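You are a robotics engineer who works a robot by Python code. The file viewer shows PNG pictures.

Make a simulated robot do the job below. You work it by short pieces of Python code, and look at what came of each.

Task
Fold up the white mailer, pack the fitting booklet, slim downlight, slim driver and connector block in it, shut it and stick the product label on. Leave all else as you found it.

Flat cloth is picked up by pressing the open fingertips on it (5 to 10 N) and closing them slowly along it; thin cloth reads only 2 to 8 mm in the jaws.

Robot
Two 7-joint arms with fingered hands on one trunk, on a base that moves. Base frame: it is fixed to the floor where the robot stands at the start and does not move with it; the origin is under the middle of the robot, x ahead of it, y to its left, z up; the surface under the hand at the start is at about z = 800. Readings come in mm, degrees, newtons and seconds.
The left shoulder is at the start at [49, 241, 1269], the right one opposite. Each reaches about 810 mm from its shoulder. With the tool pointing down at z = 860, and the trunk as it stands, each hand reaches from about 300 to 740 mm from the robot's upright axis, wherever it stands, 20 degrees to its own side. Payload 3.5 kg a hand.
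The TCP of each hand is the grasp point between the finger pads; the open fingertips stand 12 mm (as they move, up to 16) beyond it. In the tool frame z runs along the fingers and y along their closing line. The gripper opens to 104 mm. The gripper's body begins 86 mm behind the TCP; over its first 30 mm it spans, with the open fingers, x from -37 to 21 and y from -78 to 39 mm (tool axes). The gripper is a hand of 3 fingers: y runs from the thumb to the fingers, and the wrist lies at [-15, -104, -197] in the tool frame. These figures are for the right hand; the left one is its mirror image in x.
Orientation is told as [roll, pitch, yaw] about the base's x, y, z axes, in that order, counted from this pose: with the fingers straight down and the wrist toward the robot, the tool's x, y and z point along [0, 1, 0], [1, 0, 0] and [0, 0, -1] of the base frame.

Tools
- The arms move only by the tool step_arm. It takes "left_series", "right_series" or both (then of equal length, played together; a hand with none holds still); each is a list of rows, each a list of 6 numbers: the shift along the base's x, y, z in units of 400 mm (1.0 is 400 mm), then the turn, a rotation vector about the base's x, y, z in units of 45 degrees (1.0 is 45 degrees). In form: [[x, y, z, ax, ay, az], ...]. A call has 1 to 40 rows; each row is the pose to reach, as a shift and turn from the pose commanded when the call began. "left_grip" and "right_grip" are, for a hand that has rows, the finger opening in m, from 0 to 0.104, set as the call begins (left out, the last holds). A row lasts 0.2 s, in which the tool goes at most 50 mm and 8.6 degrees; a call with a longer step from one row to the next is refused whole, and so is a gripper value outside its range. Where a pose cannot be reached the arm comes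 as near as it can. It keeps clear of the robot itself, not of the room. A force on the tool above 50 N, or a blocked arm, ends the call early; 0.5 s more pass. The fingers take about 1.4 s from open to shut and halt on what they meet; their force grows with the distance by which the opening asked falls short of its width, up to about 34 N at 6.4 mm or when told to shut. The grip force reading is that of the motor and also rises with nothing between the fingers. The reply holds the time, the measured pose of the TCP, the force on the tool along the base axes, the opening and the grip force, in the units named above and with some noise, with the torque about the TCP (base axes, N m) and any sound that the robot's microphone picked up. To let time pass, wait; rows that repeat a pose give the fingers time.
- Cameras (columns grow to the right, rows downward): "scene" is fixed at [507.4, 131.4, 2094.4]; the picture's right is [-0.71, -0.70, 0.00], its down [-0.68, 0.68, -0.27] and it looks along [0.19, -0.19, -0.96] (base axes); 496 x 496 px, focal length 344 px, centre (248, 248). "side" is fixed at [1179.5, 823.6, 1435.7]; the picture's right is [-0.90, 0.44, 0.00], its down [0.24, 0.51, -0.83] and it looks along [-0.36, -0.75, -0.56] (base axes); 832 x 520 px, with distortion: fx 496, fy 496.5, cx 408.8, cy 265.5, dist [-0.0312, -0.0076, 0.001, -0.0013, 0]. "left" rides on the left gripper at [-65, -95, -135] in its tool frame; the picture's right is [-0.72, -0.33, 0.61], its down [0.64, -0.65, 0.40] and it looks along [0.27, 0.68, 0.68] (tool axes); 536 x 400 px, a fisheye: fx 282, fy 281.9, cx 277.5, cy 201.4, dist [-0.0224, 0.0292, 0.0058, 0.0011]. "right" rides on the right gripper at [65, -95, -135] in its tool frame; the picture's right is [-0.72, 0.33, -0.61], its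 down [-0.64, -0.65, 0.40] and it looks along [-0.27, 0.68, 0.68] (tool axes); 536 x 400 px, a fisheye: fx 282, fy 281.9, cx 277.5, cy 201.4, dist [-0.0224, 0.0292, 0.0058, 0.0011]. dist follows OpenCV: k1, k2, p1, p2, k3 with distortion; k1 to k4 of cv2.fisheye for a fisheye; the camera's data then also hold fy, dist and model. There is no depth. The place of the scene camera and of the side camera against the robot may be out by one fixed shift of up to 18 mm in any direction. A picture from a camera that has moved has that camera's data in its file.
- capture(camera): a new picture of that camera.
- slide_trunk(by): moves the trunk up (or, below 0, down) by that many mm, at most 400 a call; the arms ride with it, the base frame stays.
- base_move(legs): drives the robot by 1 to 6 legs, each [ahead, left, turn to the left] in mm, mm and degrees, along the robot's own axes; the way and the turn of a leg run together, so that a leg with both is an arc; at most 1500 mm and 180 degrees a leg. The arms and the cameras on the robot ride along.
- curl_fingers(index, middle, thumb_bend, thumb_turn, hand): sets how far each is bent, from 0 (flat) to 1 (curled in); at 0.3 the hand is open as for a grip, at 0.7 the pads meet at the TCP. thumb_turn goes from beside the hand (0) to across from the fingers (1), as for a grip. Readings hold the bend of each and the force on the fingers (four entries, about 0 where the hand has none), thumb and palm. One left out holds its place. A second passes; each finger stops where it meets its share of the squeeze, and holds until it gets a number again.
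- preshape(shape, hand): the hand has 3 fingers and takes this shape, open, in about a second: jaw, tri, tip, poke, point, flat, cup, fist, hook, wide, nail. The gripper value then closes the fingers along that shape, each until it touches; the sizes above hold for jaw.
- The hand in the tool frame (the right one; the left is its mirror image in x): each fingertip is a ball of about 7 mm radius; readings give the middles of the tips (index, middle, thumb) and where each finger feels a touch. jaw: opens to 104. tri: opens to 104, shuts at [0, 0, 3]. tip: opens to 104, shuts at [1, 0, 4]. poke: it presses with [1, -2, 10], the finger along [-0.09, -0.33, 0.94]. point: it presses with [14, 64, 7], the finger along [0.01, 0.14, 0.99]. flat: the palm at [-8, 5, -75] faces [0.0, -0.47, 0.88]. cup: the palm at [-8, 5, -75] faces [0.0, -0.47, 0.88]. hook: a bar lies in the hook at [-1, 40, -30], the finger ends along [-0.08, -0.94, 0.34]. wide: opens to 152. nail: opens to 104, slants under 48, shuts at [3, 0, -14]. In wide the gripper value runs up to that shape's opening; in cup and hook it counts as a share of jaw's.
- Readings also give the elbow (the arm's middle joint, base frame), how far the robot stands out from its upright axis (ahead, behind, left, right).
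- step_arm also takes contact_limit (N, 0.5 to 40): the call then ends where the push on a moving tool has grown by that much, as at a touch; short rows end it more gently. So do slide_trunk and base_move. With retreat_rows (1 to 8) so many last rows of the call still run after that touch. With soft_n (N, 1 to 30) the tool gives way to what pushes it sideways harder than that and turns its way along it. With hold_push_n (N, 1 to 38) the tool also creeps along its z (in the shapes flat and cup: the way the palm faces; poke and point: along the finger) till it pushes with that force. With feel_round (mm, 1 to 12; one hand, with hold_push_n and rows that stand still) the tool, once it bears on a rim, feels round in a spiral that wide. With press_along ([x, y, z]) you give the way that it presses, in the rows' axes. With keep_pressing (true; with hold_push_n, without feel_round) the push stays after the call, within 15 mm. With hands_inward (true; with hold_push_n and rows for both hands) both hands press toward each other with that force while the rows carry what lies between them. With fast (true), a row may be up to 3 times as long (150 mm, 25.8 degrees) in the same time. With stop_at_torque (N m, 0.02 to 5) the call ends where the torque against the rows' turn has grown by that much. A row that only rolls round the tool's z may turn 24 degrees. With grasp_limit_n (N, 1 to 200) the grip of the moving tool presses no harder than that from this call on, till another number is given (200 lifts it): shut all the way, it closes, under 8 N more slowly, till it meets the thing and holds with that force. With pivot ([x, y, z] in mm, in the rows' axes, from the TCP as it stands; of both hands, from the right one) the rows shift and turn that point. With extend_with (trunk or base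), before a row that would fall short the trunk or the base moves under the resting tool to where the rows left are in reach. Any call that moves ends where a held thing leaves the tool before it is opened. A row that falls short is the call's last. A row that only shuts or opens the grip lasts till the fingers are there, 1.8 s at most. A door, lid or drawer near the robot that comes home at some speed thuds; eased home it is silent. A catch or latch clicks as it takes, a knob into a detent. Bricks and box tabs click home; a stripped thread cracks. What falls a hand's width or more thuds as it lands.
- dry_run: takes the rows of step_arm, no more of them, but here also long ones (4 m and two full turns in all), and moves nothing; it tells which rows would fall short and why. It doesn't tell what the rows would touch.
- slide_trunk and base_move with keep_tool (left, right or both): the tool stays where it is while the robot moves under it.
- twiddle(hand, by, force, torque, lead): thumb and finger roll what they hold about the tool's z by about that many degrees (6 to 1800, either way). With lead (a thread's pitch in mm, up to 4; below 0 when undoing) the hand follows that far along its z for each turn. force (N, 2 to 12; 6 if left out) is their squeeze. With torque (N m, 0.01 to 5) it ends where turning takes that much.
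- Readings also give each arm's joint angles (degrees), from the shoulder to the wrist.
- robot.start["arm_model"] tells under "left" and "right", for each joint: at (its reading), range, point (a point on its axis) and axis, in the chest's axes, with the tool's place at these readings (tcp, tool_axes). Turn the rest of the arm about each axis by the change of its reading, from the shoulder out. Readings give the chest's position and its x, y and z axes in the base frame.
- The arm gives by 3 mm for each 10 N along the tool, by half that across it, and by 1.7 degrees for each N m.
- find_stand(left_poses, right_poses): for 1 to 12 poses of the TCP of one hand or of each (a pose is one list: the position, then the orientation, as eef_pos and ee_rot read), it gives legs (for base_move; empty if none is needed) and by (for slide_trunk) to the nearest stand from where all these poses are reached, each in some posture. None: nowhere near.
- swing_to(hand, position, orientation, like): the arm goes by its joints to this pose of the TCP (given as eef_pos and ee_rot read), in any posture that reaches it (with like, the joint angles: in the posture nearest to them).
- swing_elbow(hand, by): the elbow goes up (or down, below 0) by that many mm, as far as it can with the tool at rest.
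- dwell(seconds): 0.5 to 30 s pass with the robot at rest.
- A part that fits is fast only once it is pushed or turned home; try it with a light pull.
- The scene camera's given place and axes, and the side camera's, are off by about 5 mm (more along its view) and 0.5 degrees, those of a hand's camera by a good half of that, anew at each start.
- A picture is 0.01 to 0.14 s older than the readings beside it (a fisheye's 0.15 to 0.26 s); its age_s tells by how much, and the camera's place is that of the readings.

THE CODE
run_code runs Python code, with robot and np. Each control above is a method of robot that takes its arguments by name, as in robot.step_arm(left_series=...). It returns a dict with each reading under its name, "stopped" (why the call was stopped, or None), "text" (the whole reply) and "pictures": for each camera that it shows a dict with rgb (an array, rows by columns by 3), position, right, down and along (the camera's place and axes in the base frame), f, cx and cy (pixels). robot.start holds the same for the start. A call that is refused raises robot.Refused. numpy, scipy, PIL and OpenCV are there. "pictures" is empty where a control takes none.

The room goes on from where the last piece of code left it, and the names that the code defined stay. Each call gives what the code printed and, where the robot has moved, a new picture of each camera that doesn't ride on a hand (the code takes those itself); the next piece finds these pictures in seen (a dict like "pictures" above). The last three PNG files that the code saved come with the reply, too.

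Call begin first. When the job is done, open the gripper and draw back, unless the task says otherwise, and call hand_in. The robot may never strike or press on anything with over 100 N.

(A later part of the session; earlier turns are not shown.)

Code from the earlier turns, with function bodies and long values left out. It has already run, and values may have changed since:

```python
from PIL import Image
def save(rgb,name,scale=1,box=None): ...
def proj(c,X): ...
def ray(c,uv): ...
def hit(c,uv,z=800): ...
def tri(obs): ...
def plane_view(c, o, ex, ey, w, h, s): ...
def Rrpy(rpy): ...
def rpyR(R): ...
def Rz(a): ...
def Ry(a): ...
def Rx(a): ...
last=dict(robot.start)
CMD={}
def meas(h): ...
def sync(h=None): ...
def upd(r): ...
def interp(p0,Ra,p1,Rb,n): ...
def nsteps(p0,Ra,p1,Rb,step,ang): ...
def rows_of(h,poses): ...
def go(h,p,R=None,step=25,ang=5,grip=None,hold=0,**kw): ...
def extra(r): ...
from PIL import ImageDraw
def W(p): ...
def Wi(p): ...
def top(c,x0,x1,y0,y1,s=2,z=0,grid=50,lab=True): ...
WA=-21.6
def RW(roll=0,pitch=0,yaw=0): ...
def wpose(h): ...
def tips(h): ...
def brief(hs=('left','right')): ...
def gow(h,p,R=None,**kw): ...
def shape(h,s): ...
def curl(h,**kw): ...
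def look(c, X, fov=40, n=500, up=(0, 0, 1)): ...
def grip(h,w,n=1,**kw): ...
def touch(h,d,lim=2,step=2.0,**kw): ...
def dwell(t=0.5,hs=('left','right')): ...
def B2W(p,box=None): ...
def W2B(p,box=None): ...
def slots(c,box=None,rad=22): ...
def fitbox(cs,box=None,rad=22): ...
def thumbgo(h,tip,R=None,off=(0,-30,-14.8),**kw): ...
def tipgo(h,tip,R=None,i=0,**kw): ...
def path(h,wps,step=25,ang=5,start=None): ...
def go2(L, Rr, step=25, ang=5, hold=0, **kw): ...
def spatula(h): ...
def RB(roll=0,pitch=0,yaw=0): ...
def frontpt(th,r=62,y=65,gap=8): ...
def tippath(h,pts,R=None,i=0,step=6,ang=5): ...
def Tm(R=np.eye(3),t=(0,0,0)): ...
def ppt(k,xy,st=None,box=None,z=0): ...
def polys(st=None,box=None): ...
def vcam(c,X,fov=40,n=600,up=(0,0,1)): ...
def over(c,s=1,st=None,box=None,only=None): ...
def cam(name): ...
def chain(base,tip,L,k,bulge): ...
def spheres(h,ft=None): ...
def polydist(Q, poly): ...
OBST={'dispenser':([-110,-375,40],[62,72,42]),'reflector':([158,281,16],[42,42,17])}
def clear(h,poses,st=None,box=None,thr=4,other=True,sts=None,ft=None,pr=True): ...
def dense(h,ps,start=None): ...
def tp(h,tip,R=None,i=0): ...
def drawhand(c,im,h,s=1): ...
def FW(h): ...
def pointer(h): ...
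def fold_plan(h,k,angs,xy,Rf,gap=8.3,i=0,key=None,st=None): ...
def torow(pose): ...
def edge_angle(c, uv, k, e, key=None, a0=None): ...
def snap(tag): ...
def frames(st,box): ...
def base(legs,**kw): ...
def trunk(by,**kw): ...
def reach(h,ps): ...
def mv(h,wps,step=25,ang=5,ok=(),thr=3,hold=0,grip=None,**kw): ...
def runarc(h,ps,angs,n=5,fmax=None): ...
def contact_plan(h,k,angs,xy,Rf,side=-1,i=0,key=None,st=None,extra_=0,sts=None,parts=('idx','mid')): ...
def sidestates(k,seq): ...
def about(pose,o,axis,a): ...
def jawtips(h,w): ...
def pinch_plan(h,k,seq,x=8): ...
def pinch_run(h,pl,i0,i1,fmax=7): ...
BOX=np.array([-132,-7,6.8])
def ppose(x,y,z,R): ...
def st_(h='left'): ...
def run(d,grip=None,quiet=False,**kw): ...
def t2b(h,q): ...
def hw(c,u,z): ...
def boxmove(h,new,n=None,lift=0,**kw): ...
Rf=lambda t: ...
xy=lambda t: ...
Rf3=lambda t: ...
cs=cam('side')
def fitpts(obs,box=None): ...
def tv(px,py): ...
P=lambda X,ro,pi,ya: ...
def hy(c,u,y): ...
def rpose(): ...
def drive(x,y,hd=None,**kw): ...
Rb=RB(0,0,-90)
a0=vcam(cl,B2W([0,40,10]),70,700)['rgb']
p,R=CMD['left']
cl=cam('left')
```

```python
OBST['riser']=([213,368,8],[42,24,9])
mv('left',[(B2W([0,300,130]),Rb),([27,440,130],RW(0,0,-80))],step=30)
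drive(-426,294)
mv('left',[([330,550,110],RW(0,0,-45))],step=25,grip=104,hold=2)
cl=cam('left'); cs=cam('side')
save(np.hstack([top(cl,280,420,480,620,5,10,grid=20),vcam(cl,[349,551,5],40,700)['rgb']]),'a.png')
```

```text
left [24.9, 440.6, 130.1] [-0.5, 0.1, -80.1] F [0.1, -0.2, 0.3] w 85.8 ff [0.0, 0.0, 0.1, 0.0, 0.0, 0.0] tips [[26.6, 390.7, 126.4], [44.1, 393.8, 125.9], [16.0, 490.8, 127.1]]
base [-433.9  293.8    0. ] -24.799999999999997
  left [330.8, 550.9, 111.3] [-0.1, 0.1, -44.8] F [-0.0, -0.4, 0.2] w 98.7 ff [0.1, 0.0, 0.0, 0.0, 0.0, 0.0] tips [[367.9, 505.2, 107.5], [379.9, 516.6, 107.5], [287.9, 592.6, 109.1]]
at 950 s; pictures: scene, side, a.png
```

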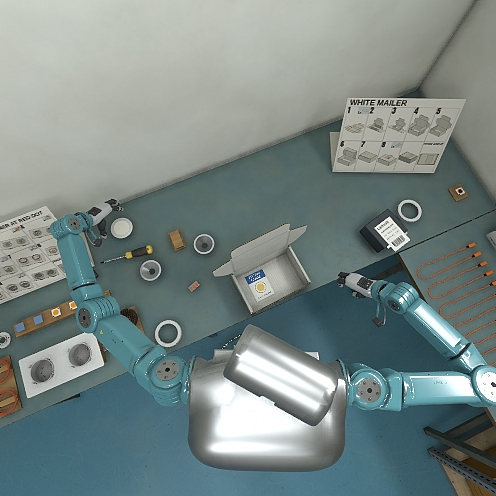

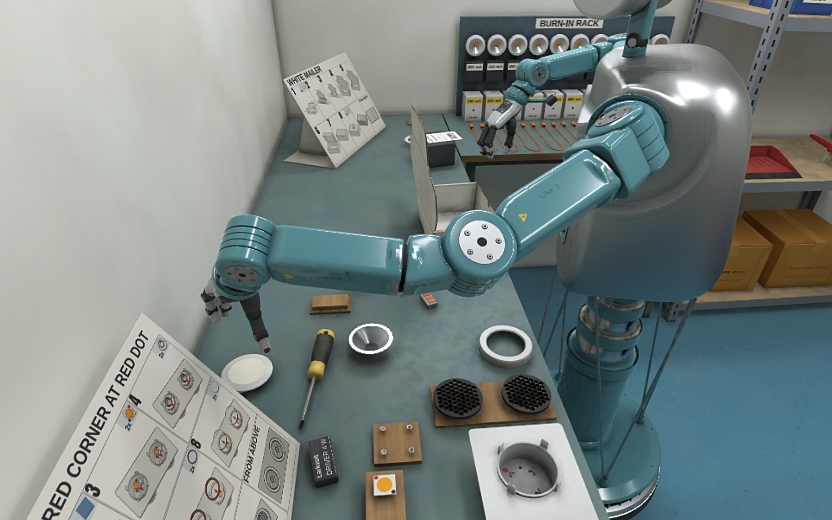

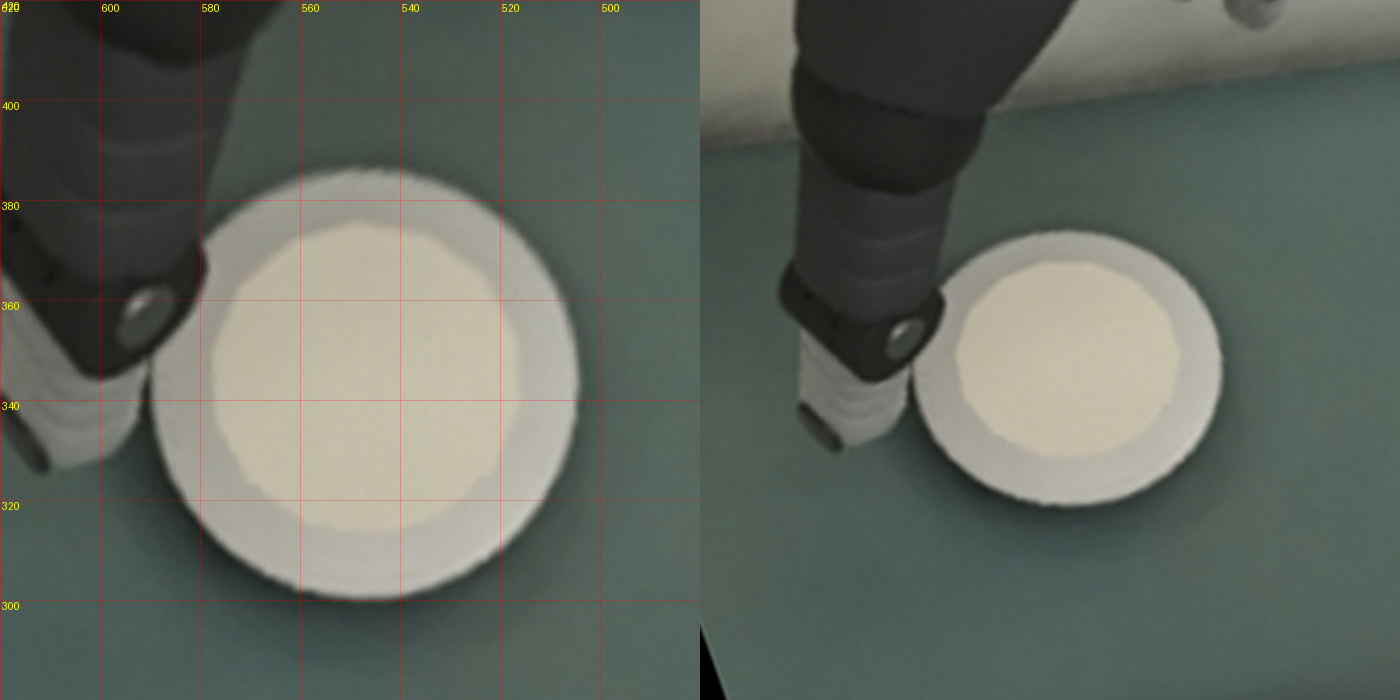

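```python
mv('left',[([335,500,65],RW(0,-42,-35))],step=20,grip=10,hold=2)
cl2=cam('left'); print(Wi(cl2['position']).round())
v=vcam(cl2,[344,548,5],36,900)
def circ(v,c,r,z,col=(255,0,0,160)):
    I=Image.fromarray(v['rgb'].astype(np.uint8)); d=ImageDraw.Draw(I,'RGBA'); a=np.linspace(0,2*np.pi,60)
    U=proj(v,W(np.c_[c[0]+r*np.cos(a),c[1]+r*np.sin(a),z+0*a])); d.line([tuple(u) for u in U],fill=col); return dict(v,rgb=np.array(I))
save(np.hstack([v['rgb'],circ(circ(v,(343.2,547),42.5,10),(343.2,547),42.5,0.5,(0,0,255,160))['rgb']]),'a.png')
```

```text
left [334.9, 501.0, 64.6] [0.0, -41.8, -34.9] F [-0.7, -0.2, -0.2] w 12.2 ff [0.0, 0.0, 0.0, 0.0, 0.0, 0.1] tips [[339.9, 490.6, 69.5], [351.1, 503.7, 69.4], [328.2, 505.5, 53.7]]
[169. 540. 101.]
at 952 s; pictures: scene, side, a.png
```

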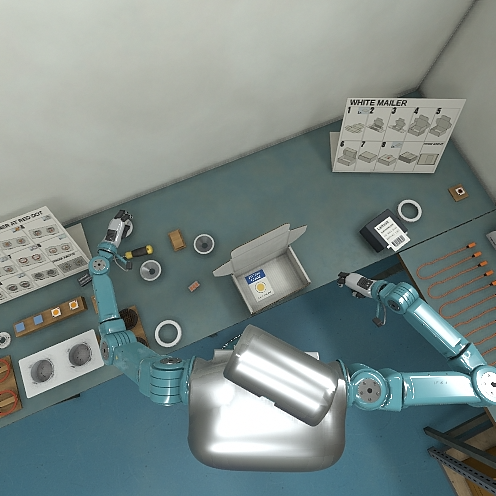

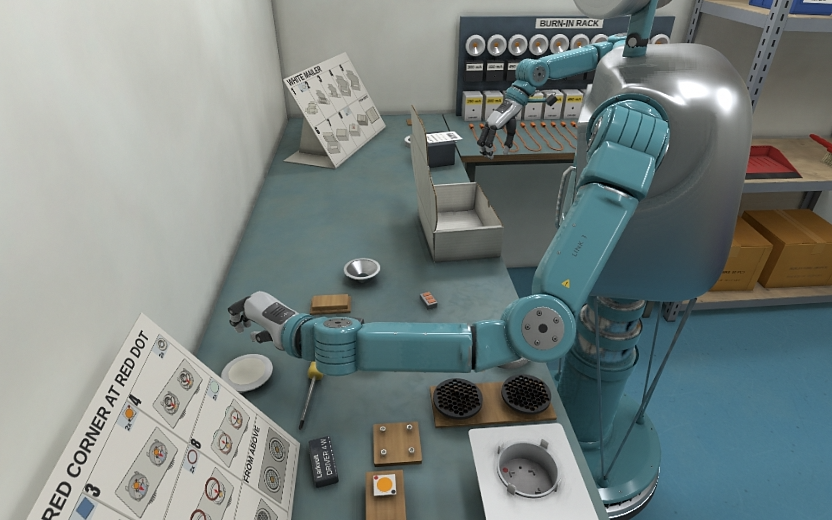

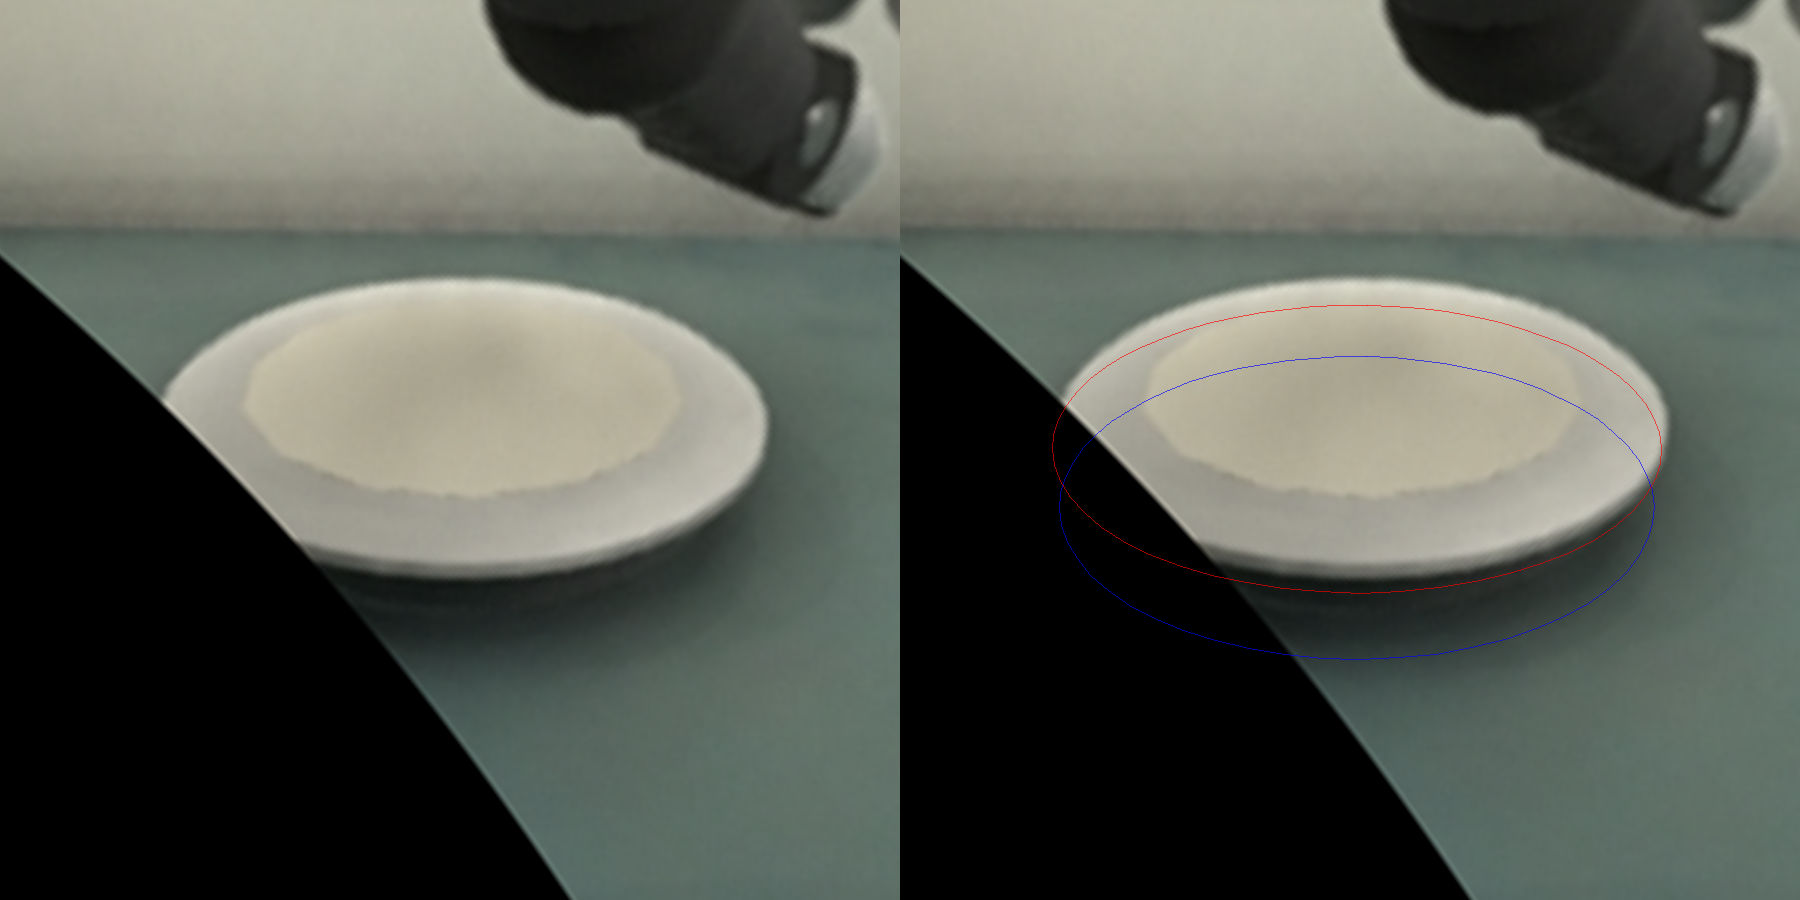

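```python
R=RW(0,0,-45)
mv('left',[([340,535,85],RW(0,-20,-40)),([344,547,70],R)],step=20,grip=104,hold=2)
print(Wi(last['left_elbow']).round())
mv('left',[([344,547,14.5],R)],step=8,hold=1)
cl=cam('left'); a0=vcam(cl,[344,547,12],65,700)['rgb']
r=grip('left',70,6,grasp_limit_n=8); print(last['left_grip_width'],last['left_finger forces'],FW('left'),last['left_touch'])
p,R=CMD['left']; go('left',p+[0,0,15],R,step=3,hold=2); print(last['left_touch'])
cl=cam('left'); a1=vcam(cl,[344,547,27],65,700)['rgb']
save(np.hstack([a0,a1]),'a.png')
```

```text
left [345.4, 546.4, 70.4] [-0.1, -0.3, -45.2] F [-0.3, -0.1, -0.2] w 98.0 ff [0.1, 0.0, 0.1, 0.1, 0.0, 0.0] tips [[382.7, 500.5, 67.3], [394.4, 511.6, 66.6], [303.6, 589.4, 68.8]]
[  5. 599. 282.]
  left [344.1, 547.2, 15.8] [-0.1, -0.4, -45.2] F [-0.4, 1.0, -0.8] w 98.0 ff [0.0, 0.0, 0.0, 0.1, 0.0, 0.0] tips [[381.5, 501.3, 12.8], [393.1, 512.4, 12.1], [302.4, 590.2, 14.1]]
82.1 [4.6, 1.3, 0.0, 0.1, 6.1, 0.0] [-0.8  0.1  0.2] [[-5.4, 43.4, 2.8], [10.8, 42.2, 4.3], [0.7, -40.0, 2.5]]
  left [344.6, 546.6, 29.2] [0.0, -0.3, -45.2] F [1.0, -0.1, -0.6] w 82.1 ff [4.4, 1.5, 0.0, 0.0, 6.0, 0.0] tips [[374.4, 509.0, 25.9], [385.5, 520.7, 25.9], [312.2, 579.4, 25.6]]
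[[-4.7, 43.9, 4.4], [10.9, 42.7, 4.0], [-0.1, -40.2, 3.9]]
at 961 s; pictures: scene, side, a.png
```

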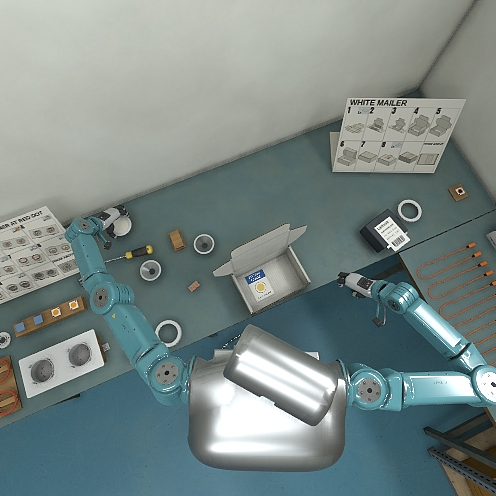

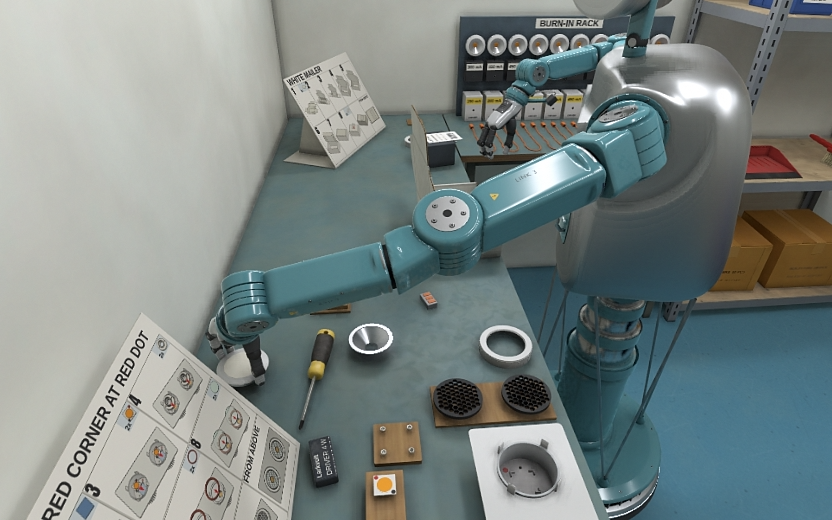

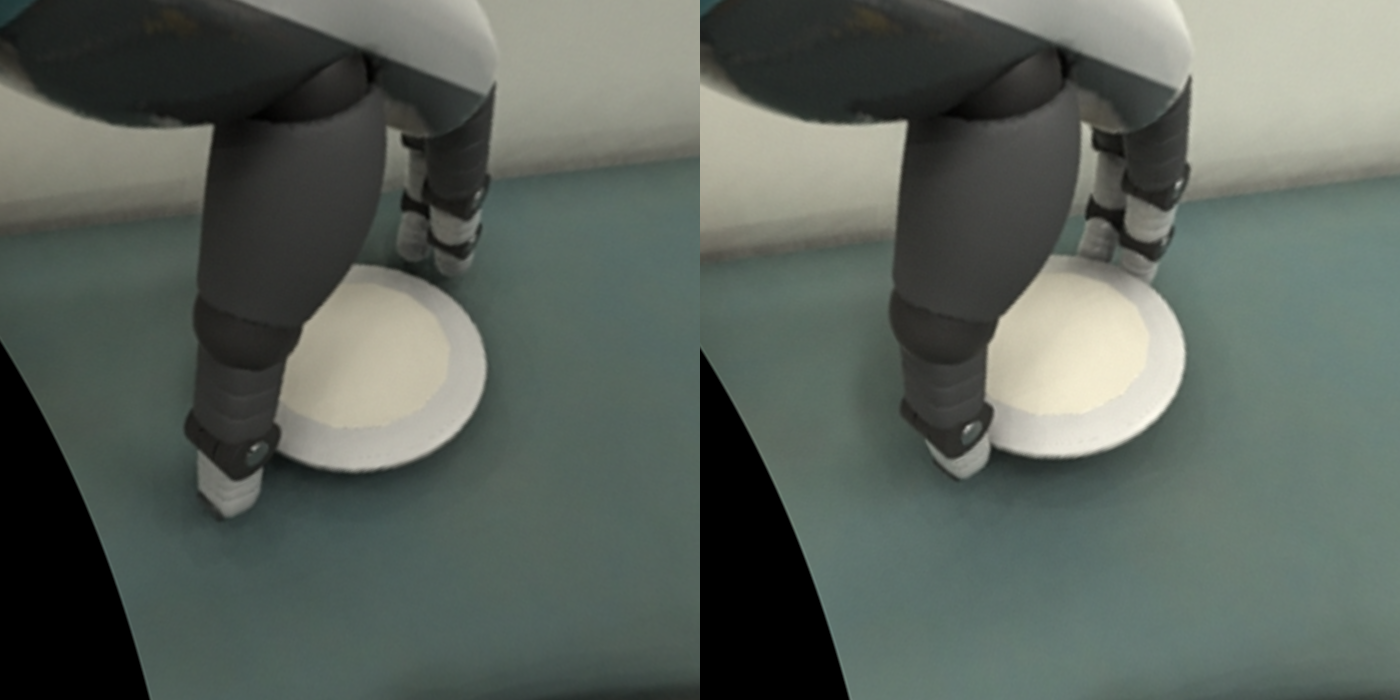

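```python
gow('left',[344,547,14.5],R,step=3,quiet=True)
grip('left',98,3); sync('left')
touch('left',[0,0,-6],lim=2.0,step=1.5); print(wpose('left'))
p,R=CMD['left']; go('left',p+[0,0,0.6],R,quiet=True)
r=grip('left',70,6,grasp_limit_n=9); print(last['left_grip_width'],last['left_finger forces'],FW('left'),last['left_touch'],wpose('left')[0])
p,R=CMD['left']; go('left',p+[0,0,20],R,step=3,hold=2); print(last['left_touch'])
r=upd(robot.dwell(seconds=2)); print(last['left_grip_width'],last['left_finger forces'],FW('left'),last['left_touch'])
cl=cam('left'); save(vcam(cl,[344,547,30],65,700)['rgb'],'a.png')
```

```text
>> left hand out of reach, approached as far as the arm can: row 2 (row 2: the arm is stretched; short by 3.0 mm and 0.0 degrees)
  left [342.5, 545.6, 14.6] [-0.1, 0.1, -45.1] F [0.1, 0.8, 0.1] w 96.9 ff [0.0, 0.0, 0.1, 0.1, 0.1, 0.1] tips [[378.2, 501.7, 10.7], [389.3, 514.2, 10.7], [302.0, 585.6, 11.5]]
(array([342.5, 545.6,  14.6]), array([ -0.1,   0.1, -45.1]))
81.7 [4.6, 2.7, 0.1, 0.0, 7.2, 0.1] [-0.2 -0.4  0.3] [[-4.2, 41.8, 2.6], [12.1, 42.2, 3.3], [1.3, -41.2, 1.8]] [341.4 545.6  14.3]
  left [341.6, 546.5, 35.3] [-0.2, 0.1, -45.2] F [0.6, 0.4, -1.5] w 78.2 ff [5.3, 2.3, 0.1, 0.1, 7.7, 0.0] tips [[369.6, 509.4, 31.4], [381.9, 521.6, 31.6], [308.0, 579.1, 32.9]]
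[[-4.4, 42.7, 2.1], [11.2, 40.9, 2.7], [-0.7, -42.2, 3.3]]
77.9 [5.2, 2.4, 0.0, 0.1, 7.8, 0.1] [ 1.2  0.3 -1.1] [[-3.4, 42.1, 2.4], [11.5, 40.6, 3.0], [0.2, -42.4, 3.7]]
at 972 s; pictures: scene, side, a.png
```

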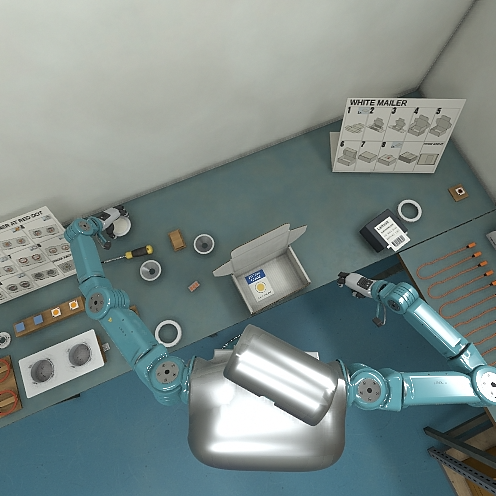

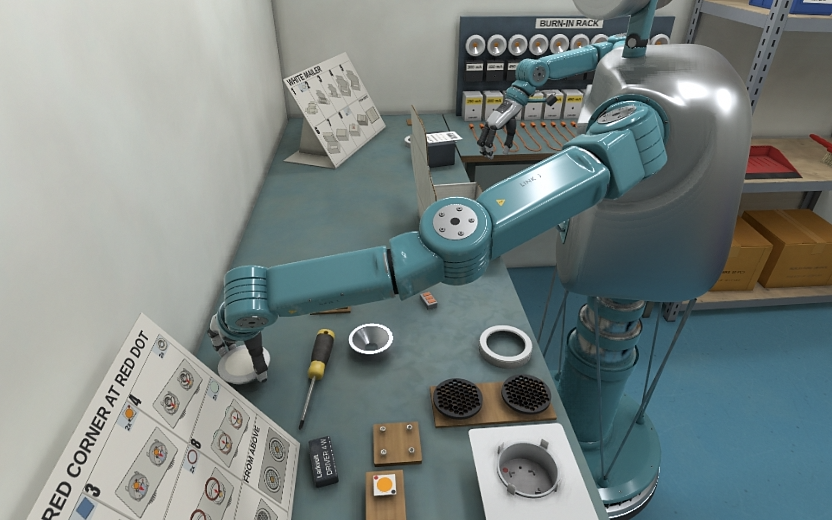

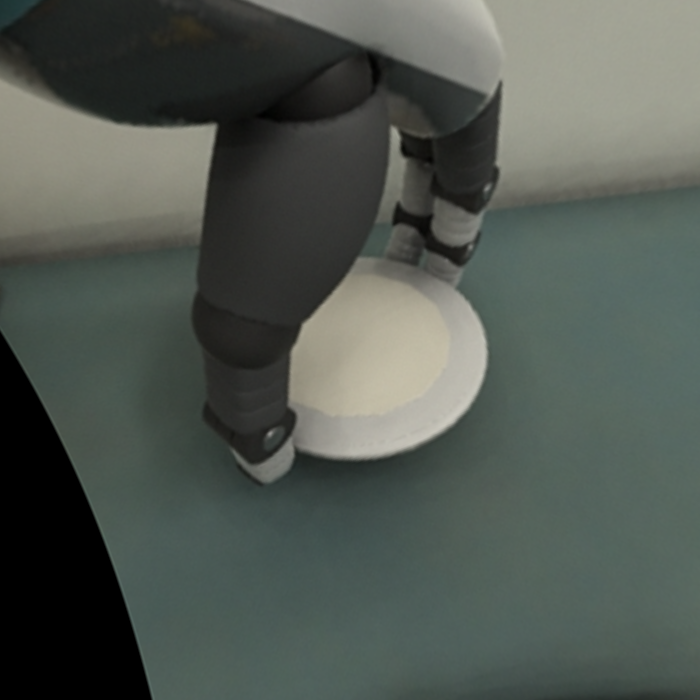

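```python
mv('left',[([335,540,75],R),([230,440,100],R)],step=15)
print(last['left_touch'])
drive(-615,294); print(last['left_grip_width'],last['left_touch'])
Rb=RB(0,0,-55)
mv('left',[(B2W([-10,320,122]),Rb),(B2W([-10,0,122]),Rb),(B2W([6,-46,115]),Rb)],step=18,hold=1)
print(last['left_touch'])
cl=cam('left'); save(over(vcam(cl,B2W([0,-30,40]),85,900)),'a.png')
print(clear('left',[(W(B2W([6,-46,z])),Rb) for z in (90,60,30,16)],thr=12,ft=jawtips('left',98)))
```

```text
left [229.6, 440.9, 103.6] [-0.1, 0.1, -45.2] F [-0.4, -1.2, -1.3] w 79.6 ff [5.4, 2.4, 0.0, 0.0, 7.8, 0.0] tips [[257.6, 403.7, 99.7], [269.8, 415.9, 99.9], [195.9, 473.4, 101.2]]
[[-4.1, 41.8, 1.6], [9.3, 40.6, 2.9], [-1.0, -41.2, 2.0]]
base [-611.6  289.3    0. ] -25.199999999999996
77.6 [[-3.8, 42.2, 2.3], [10.5, 41.5, 2.3], [0.8, -41.5, 2.9]]
  left [-75.2, 52.2, 114.8] [0.1, -0.1, -50.9] F [0.1, -0.7, -0.4] w 81.6 ff [5.0, 2.3, 0.0, 0.0, 7.4, 0.0] tips [[-50.3, 12.7, 109.3], [-37.5, 23.4, 111.3], [-104.8, 88.4, 110.5]]
[[-4.5, 41.7, 2.5], [10.1, 40.7, 1.6], [-0.1, -41.9, 3.0]]
  clearance left {'BR': (9.4, 'idxD', 1), 'PR': (6.7, 'idxD', 0), 'IR': (5.8, 'idxD', 1), 'floor': (2.2, 'idxD', 3), 'table': (5.0, 'idxD', 3)} of 4
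{'BR': (9.4, 'idxD', 1), 'PR': (6.7, 'idxD', 0), 'IR': (5.8, 'idxD', 1), 'floor': (2.2, 'idxD', 3), 'table': (5.0, 'idxD', 3)}
at 984 s; pictures: scene, side, a.png
```

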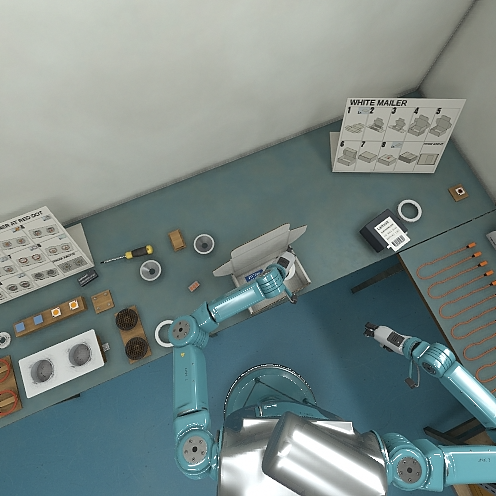

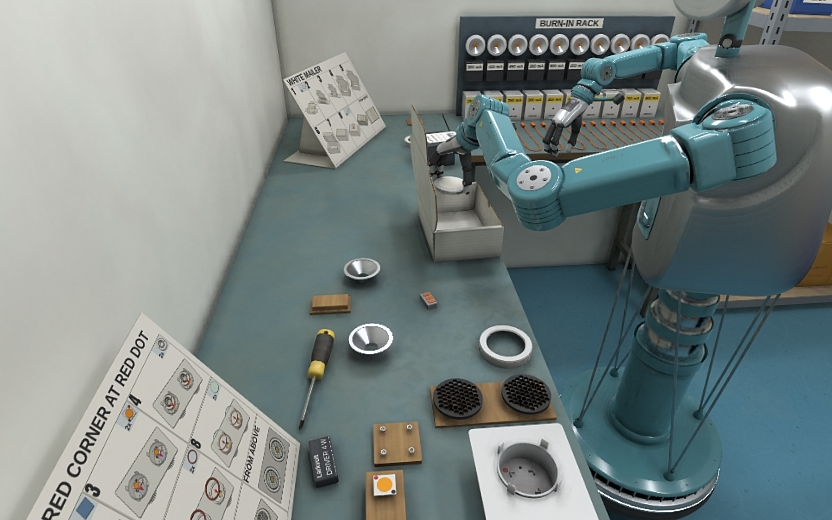

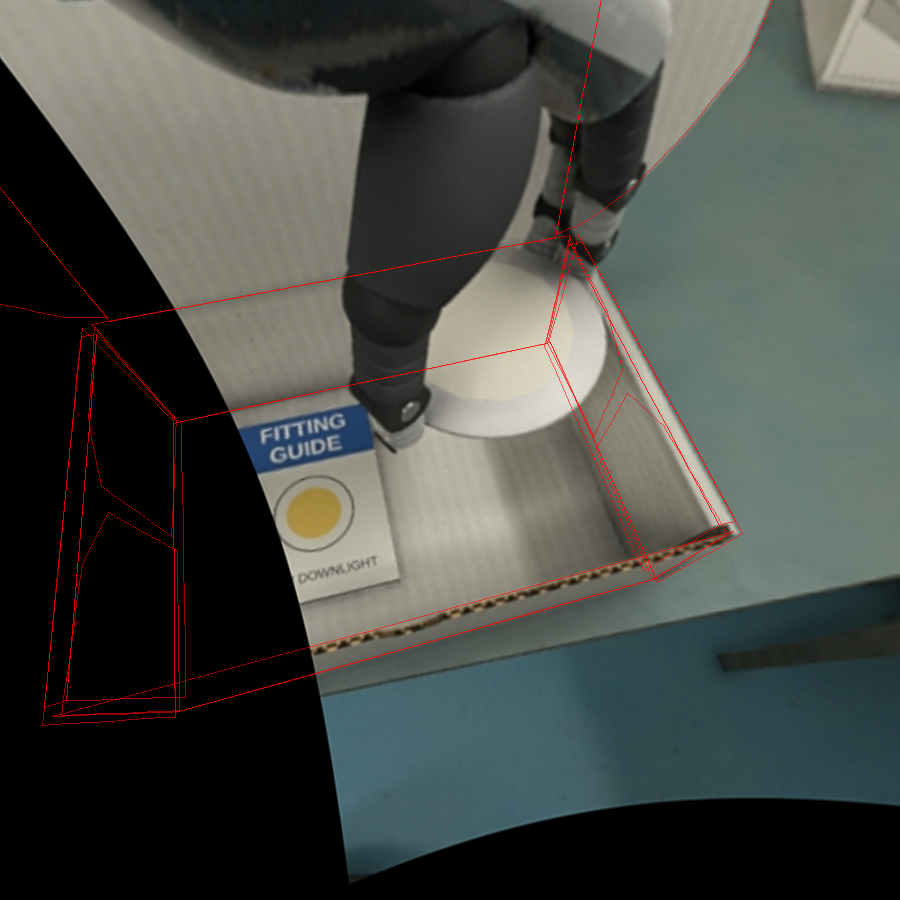

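```python
BOX[1]+=2
Rb=RB(0,0,-46)
print(clear('left',[(W(B2W([6,-45,z])),Rb) for z in (90,60,30,16)],thr=10,ft=jawtips('left',96),pr=False))
mv('left',[(B2W([6,-45,100]),Rb),(B2W([6,-45,25]),Rb)],step=10,thr=1)
touch('left',[0,0,-11],lim=2.5,step=1.5)
for w in (88,96):
    r=grip('left',w,2); print(last['left_grip_width'],last['left_finger forces'],FW('left'))
sync('left'); p,R=CMD['left']; go('left',p+[0,0,112],R,step=12)
cl=cam('left'); save(over(vcam(cl,B2W([0,-20,30]),85,800)),'a.png')
```

```text
{'floor': (2.2, 'idxD', 3), 'table': (5.0, 'idxD', 3)}
  left [-73.9, 53.3, 24.1] [-0.1, -0.2, -42.0] F [0.1, -0.9, -0.4] w 82.0 ff [5.5, 2.2, 0.0, 0.0, 7.6, 0.1] tips [[-43.2, 18.2, 18.7], [-32.3, 30.7, 20.6], [-108.8, 84.5, 19.7]]
  >> stopped in row 8 (left hand): the force on the tool changed by as much as was asked; the commanded pose now lies on the row's line, as far along as the tool got
STOPPED stopped in row 8 (left hand): the force on the tool changed by as much as was asked; the commanded pose now lies on the row's line, as far along as the tool got
  left [-74.7, 54.4, 16.7] [-0.2, -0.1, -42.0] F [0.8, -0.3, 0.5] w 82.1 ff [5.2, 2.6, 0.0, 0.1, 7.5, 0.1] tips [[-44.1, 19.2, 11.2], [-33.1, 31.7, 13.1], [-109.7, 85.6, 12.4]]
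88.6 [0.1, 0.1, 0.0, 0.0, 0.1, 0.1] [ 0.4 -0.9  1. ]
96.5 [0.1, 0.0, 0.0, 0.0, 0.0, 0.0] [-0.4 -0.1 -0.1]
  left [-72.7, 56.7, 128.5] [-0.2, -0.2, -42.0] F [1.1, -0.3, 0.0] w 96.5 ff [0.0, 0.0, 0.1, 0.1, 0.1, 0.0] tips [[-36.1, 14.8, 124.7], [-24.0, 27.4, 124.9], [-114.1, 94.0, 125.3]]
at 993 s; pictures: scene, side, a.png
```

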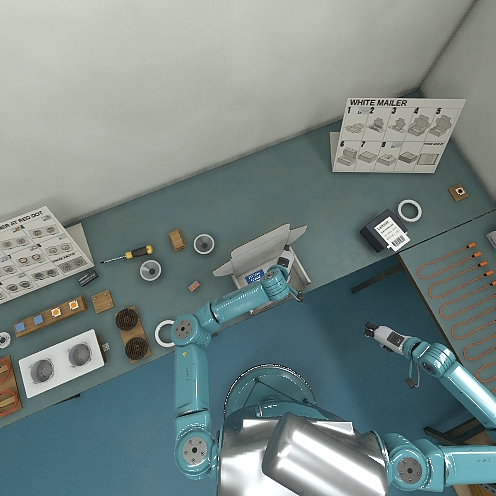

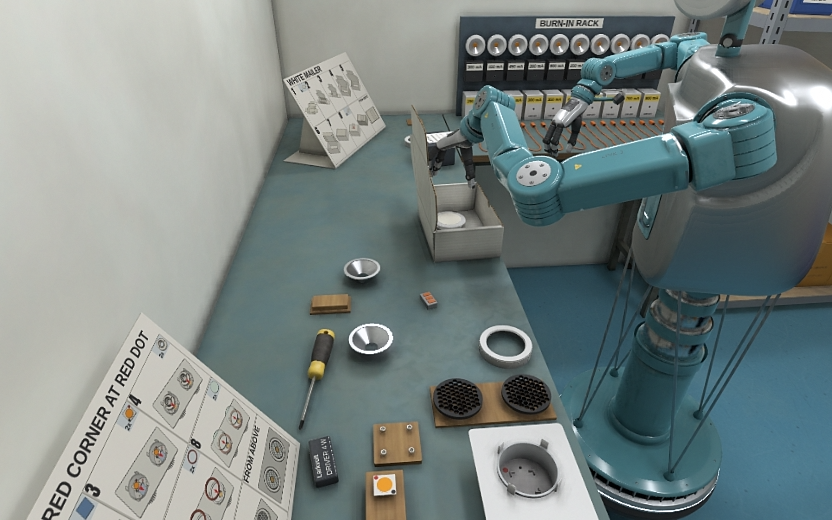

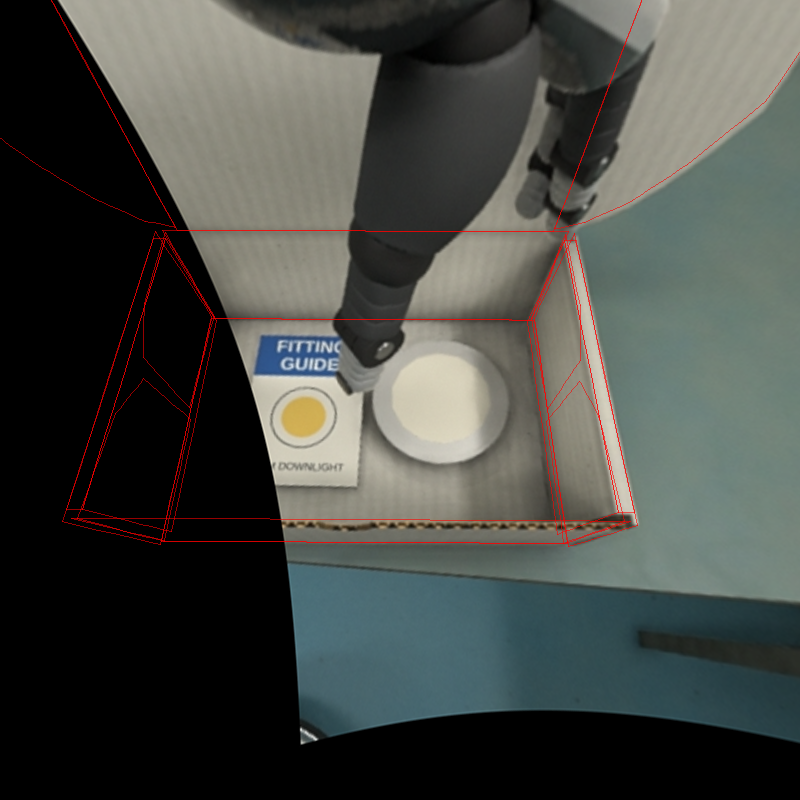

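```python
mv('left',[(B2W([-15,0,130]),Rb),(B2W([-15,320,130]),Rb),([-10,520,130],RW(0,0,-30))],step=30,grip=60)
drive(-432,320)
mv('left',[([170,715,110],RW(0,0,-5))],step=25,hold=2)
cl=cam('left'); cs=cam('side'); cc=cam('scene')
print('card top',Wi(tri([(cs,(142,313)),(cc,(45,206))])[0]).round())
save(np.hstack([top(cl,140,280,660,800,5,14,grid=20),vcam(cl,[210,732,5],40,700)['rgb']]),'a.png')
```

```text
left [-9.2, 519.9, 131.4] [0.3, 0.1, -30.0] F [0.6, -0.2, -0.3] w 60.1 ff [0.0, 0.1, 0.0, 0.0, 0.0, 0.0] tips [[20.0, 496.9, 128.0], [28.2, 511.1, 127.4], [-40.8, 539.1, 128.7]]
base [-427.8  329.2    0. ] -25.1
  left [167.2, 714.0, 109.8] [-0.1, 0.0, -5.3] F [0.5, -0.2, 0.9] w 60.1 ff [0.2, 0.0, 0.0, 0.0, 0.1, 0.0] tips [[203.3, 705.2, 106.5], [204.8, 721.5, 105.8], [130.4, 718.2, 107.0]]
card top [398. 698. 264.]
at 1001 s; pictures: scene, side, a.png
```

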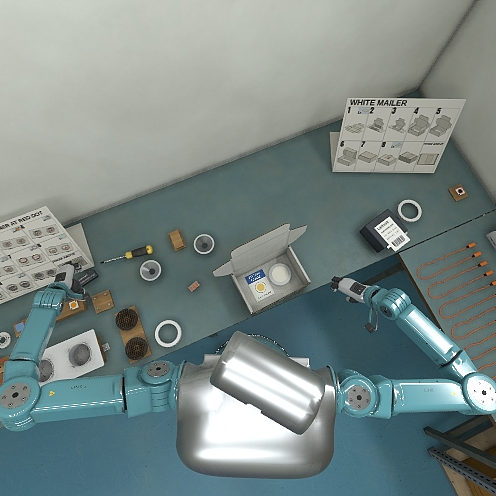

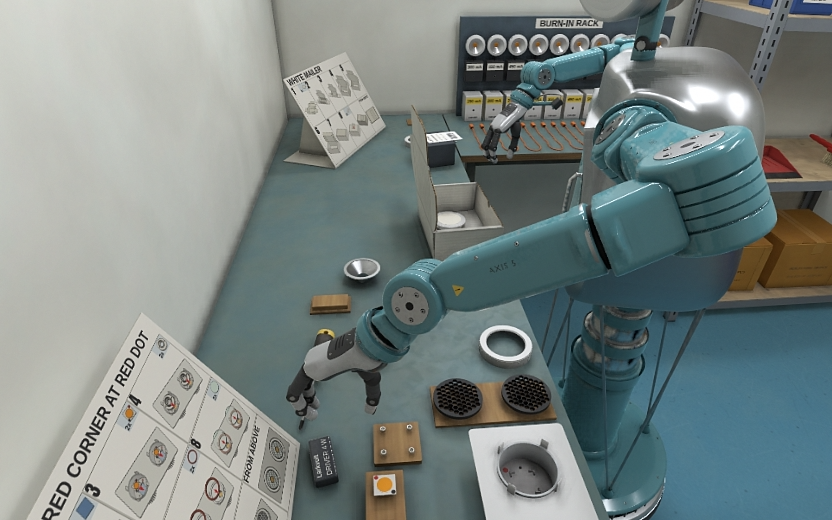

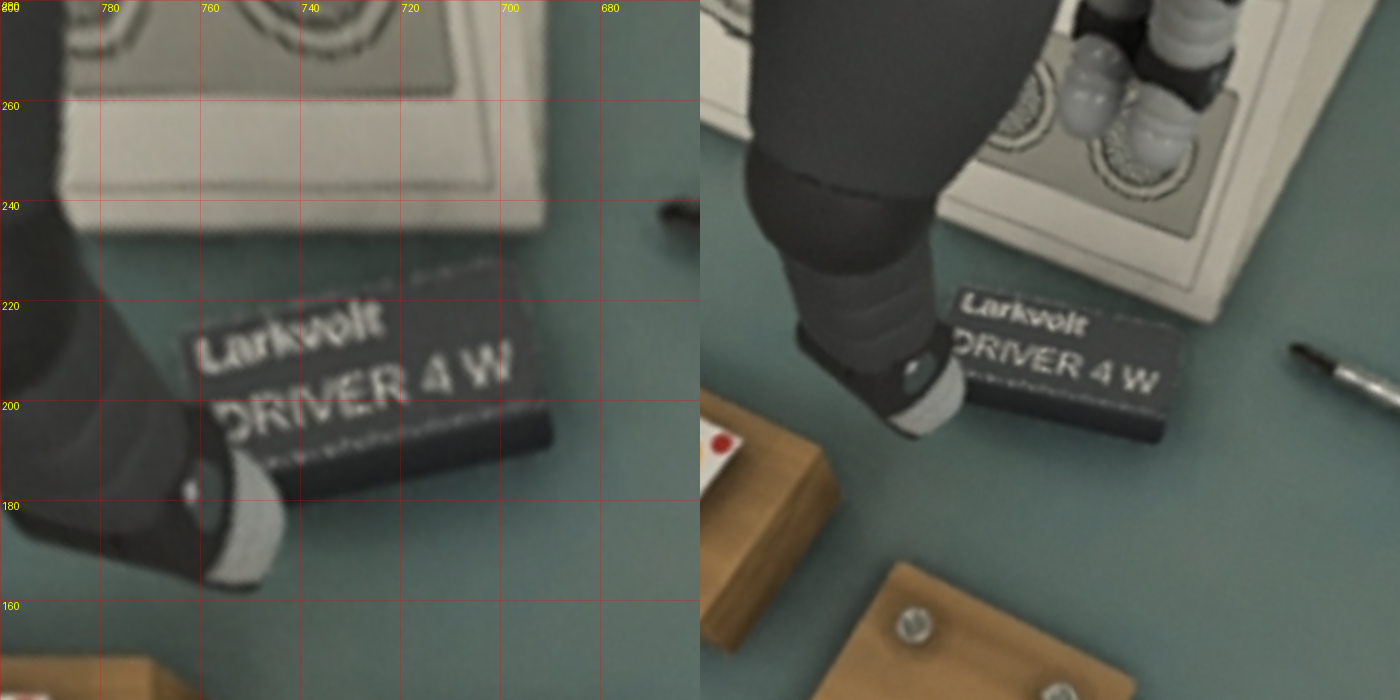

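```python
OBST['card2']=([420,900,150],[100,205,150]); OBST['card2low']=([300,900,25],[56,205,25]); OBST['card2mid']=([330,900,75],[56,205,25]); OBST['screwdriver']=([228,520,14],[22,62,15]); OBST['shank']=([242,625,5],[8,46,6])
drive(-430,440)
R=RW(0,0,-78)
mv('left',[([190,730,90],RW(0,0,-45)),([207,727,65],R)],step=25,grip=86,hold=2)
cl=cam('left')
save(np.hstack([top(cl,140,280,660,800,5,14,grid=20),vcam(cl,[210,732,5],60,700)['rgb']]),'a.png')
print(clear('left',[(W([207,727,z]),R) for z in (40,14)],thr=20,pr=False),reach('left',[(W([207,727,z]),R) for z in (40,12)]))
```

```text
base [-434.3  436.1    0. ] -25.1
  left [207.4, 725.9, 66.1] [-0.0, -0.3, -77.9] F [-0.2, -0.1, 0.1] w 87.9 ff [0.0, 0.0, 0.0, 0.1, 0.0, 0.0] tips [[211.8, 676.8, 63.1], [228.3, 679.0, 62.4], [196.2, 775.7, 62.7]]
{'card2low': (15.0, 'midD', 0), 'table': (3.0, 'midD', 1), 'shank': (2.6, 'midD', 1)} every row is in reach
at 1006 s; pictures: scene, side, a.png
```

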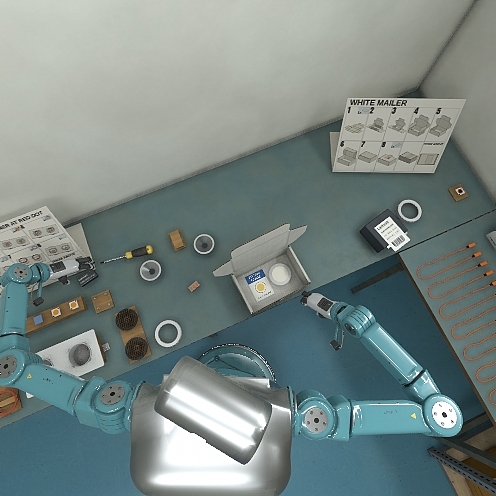

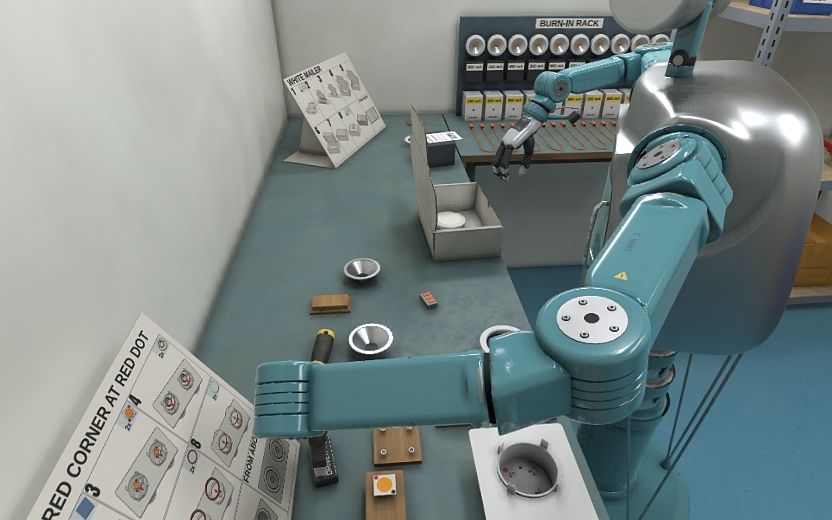

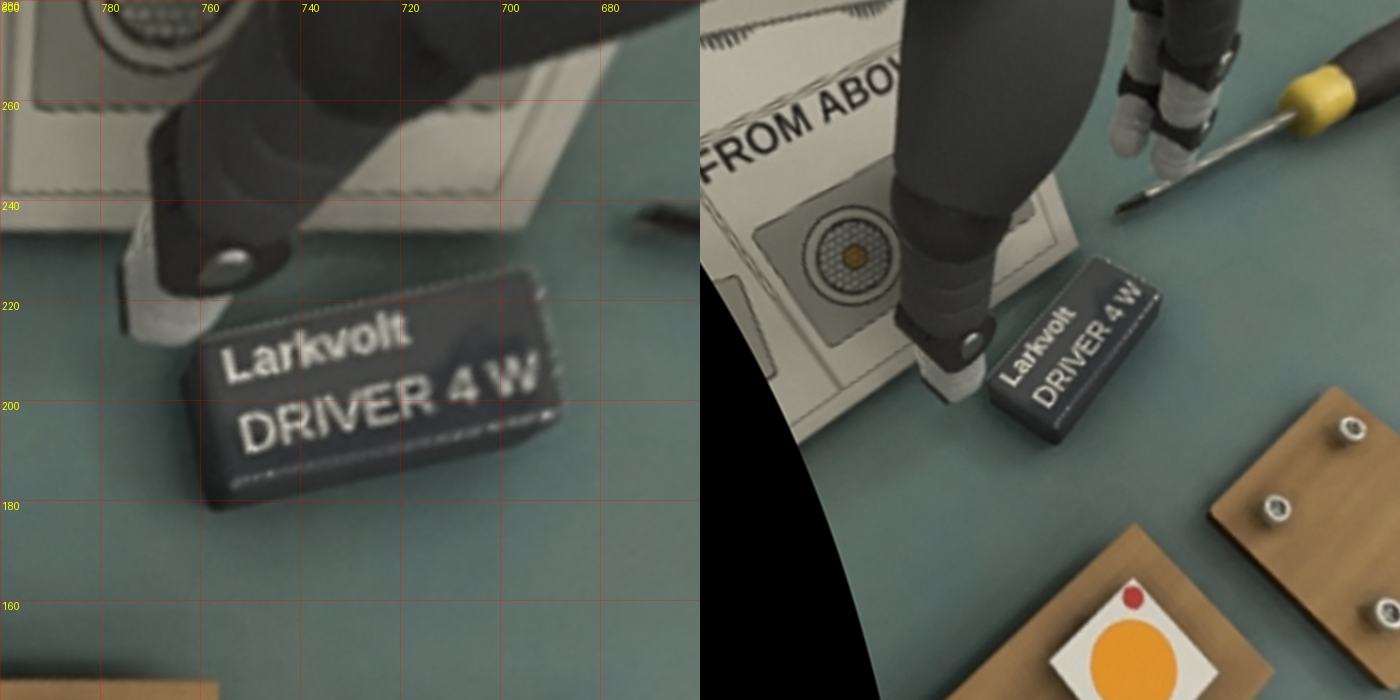

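```python
mv('left',[([203.5,725.5,40],R)],step=10,grip=81,hold=1,thr=2)
mv('left',[([203.5,725.5,13.3],R)],step=6,hold=1,thr=2)
r=grip('left',50,6,grasp_limit_n=10); print(last['left_grip_width'],last['left_finger forces'],FW('left'),last['left_touch'],wpose('left')[0])
p,R=CMD['left']; go('left',p+[0,0,25],R,step=4,hold=2); print(last['left_touch'])
cl=cam('left'); save(vcam(cl,[205,727,30],65,700)['rgb'],'a.png')
```

```text
left [203.9, 725.9, 40.5] [0.0, -0.1, -77.7] F [-0.1, -0.3, -0.5] w 83.2 ff [0.1, 0.0, 0.0, 0.0, 0.0, 0.1] tips [[208.1, 677.7, 35.0], [224.4, 682.2, 35.4], [193.5, 772.5, 37.1]]
  clearance left {'table': (0.7, 'idxD', 9)} of 10
Traceback (most recent call last):
  File "code141", line 2, in <module>
    mv('left',[([203.5,725.5,13.3],R)],step=6,hold=1,thr=2)
    ~~^^^^^^^^^^^^^^^^^^^^^^^^^^^^^^^^^^^^^^^^^^^^^^^^^^^^^
  File "code55", line 9, in mv
    if bad: raise Exception('would touch %s'%bad)
            ^^^^^^^^^^^^^^^^^^^^^^^^^^^^^^^^^^^^^
Exception: would touch {'table': (0.7, 'idxD', 9)}
at 1007 s; pictures: scene, side
```

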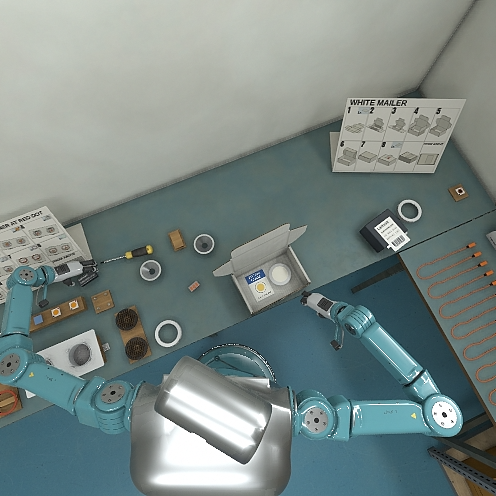

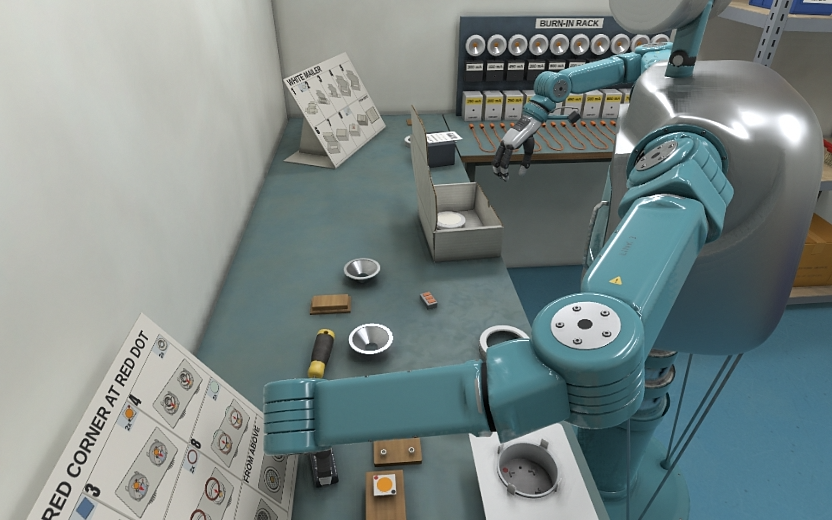

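```python
print(Wi(last['left_elbow']).round())
r=upd(robot.swing_elbow(hand='left',by=50)); extra(r); sync('left'); print(Wi(last['left_elbow']).round())
mv('left',[([203.5,725.5,19],R)],step=6,thr=2)
touch('left',[0,0,-5.5],lim=2,step=1.5)
r=grip('left',50,6,grasp_limit_n=10); print(last['left_grip_width'],last['left_finger forces'],FW('left'),last['left_touch'],wpose('left')[0])
p,R=CMD['left']; go('left',p+[0,0,25],R,step=4,hold=2); print(last['left_touch'],Wi(last['left_elbow']).round())
cl=cam('left'); save(vcam(cl,[205,727,30],65,700)['rgb'],'a.png')
```

```text
[-74. 849. 313.]
[-56. 839. 359.]
  left [203.9, 725.8, 18.8] [0.4, 0.1, -78.2] F [0.6, -0.1, 0.4] w 83.6 ff [0.1, 0.0, 0.0, 0.1, 0.0, 0.1] tips [[207.7, 677.6, 13.1], [223.9, 681.4, 14.2], [193.8, 772.5, 15.6]]
  left [204.7, 724.3, 13.0] [0.4, 0.1, -78.3] F [0.1, -0.1, -0.7] w 83.6 ff [0.0, 0.0, 0.1, 0.0, 0.0, 0.0] tips [[208.4, 676.1, 7.3], [224.6, 679.8, 8.4], [194.7, 771.0, 9.8]]
65.3 [4.1, 4.2, 0.1, 0.0, 8.2, 0.0] [ 0.5 -0.4 -0.1] [[-6.2, 35.1, 3.8], [11.0, 34.2, 4.9], [0.5, -35.1, 3.1]] [204.6 724.6  13. ]
  left [202.3, 724.9, 39.0] [0.4, 0.1, -78.3] F [0.1, 0.4, -1.2] w 65.0 ff [4.2, 4.1, 0.0, 0.1, 8.3, 0.0] tips [[204.4, 683.9, 34.8], [221.5, 688.8, 35.2], [194.1, 765.4, 36.1]]
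[[-6.2, 34.9, 3.9], [11.0, 33.8, 4.3], [-0.2, -35.1, 3.5]] [-63. 848. 348.]
at 1016 s; pictures: scene, side, a.png
```

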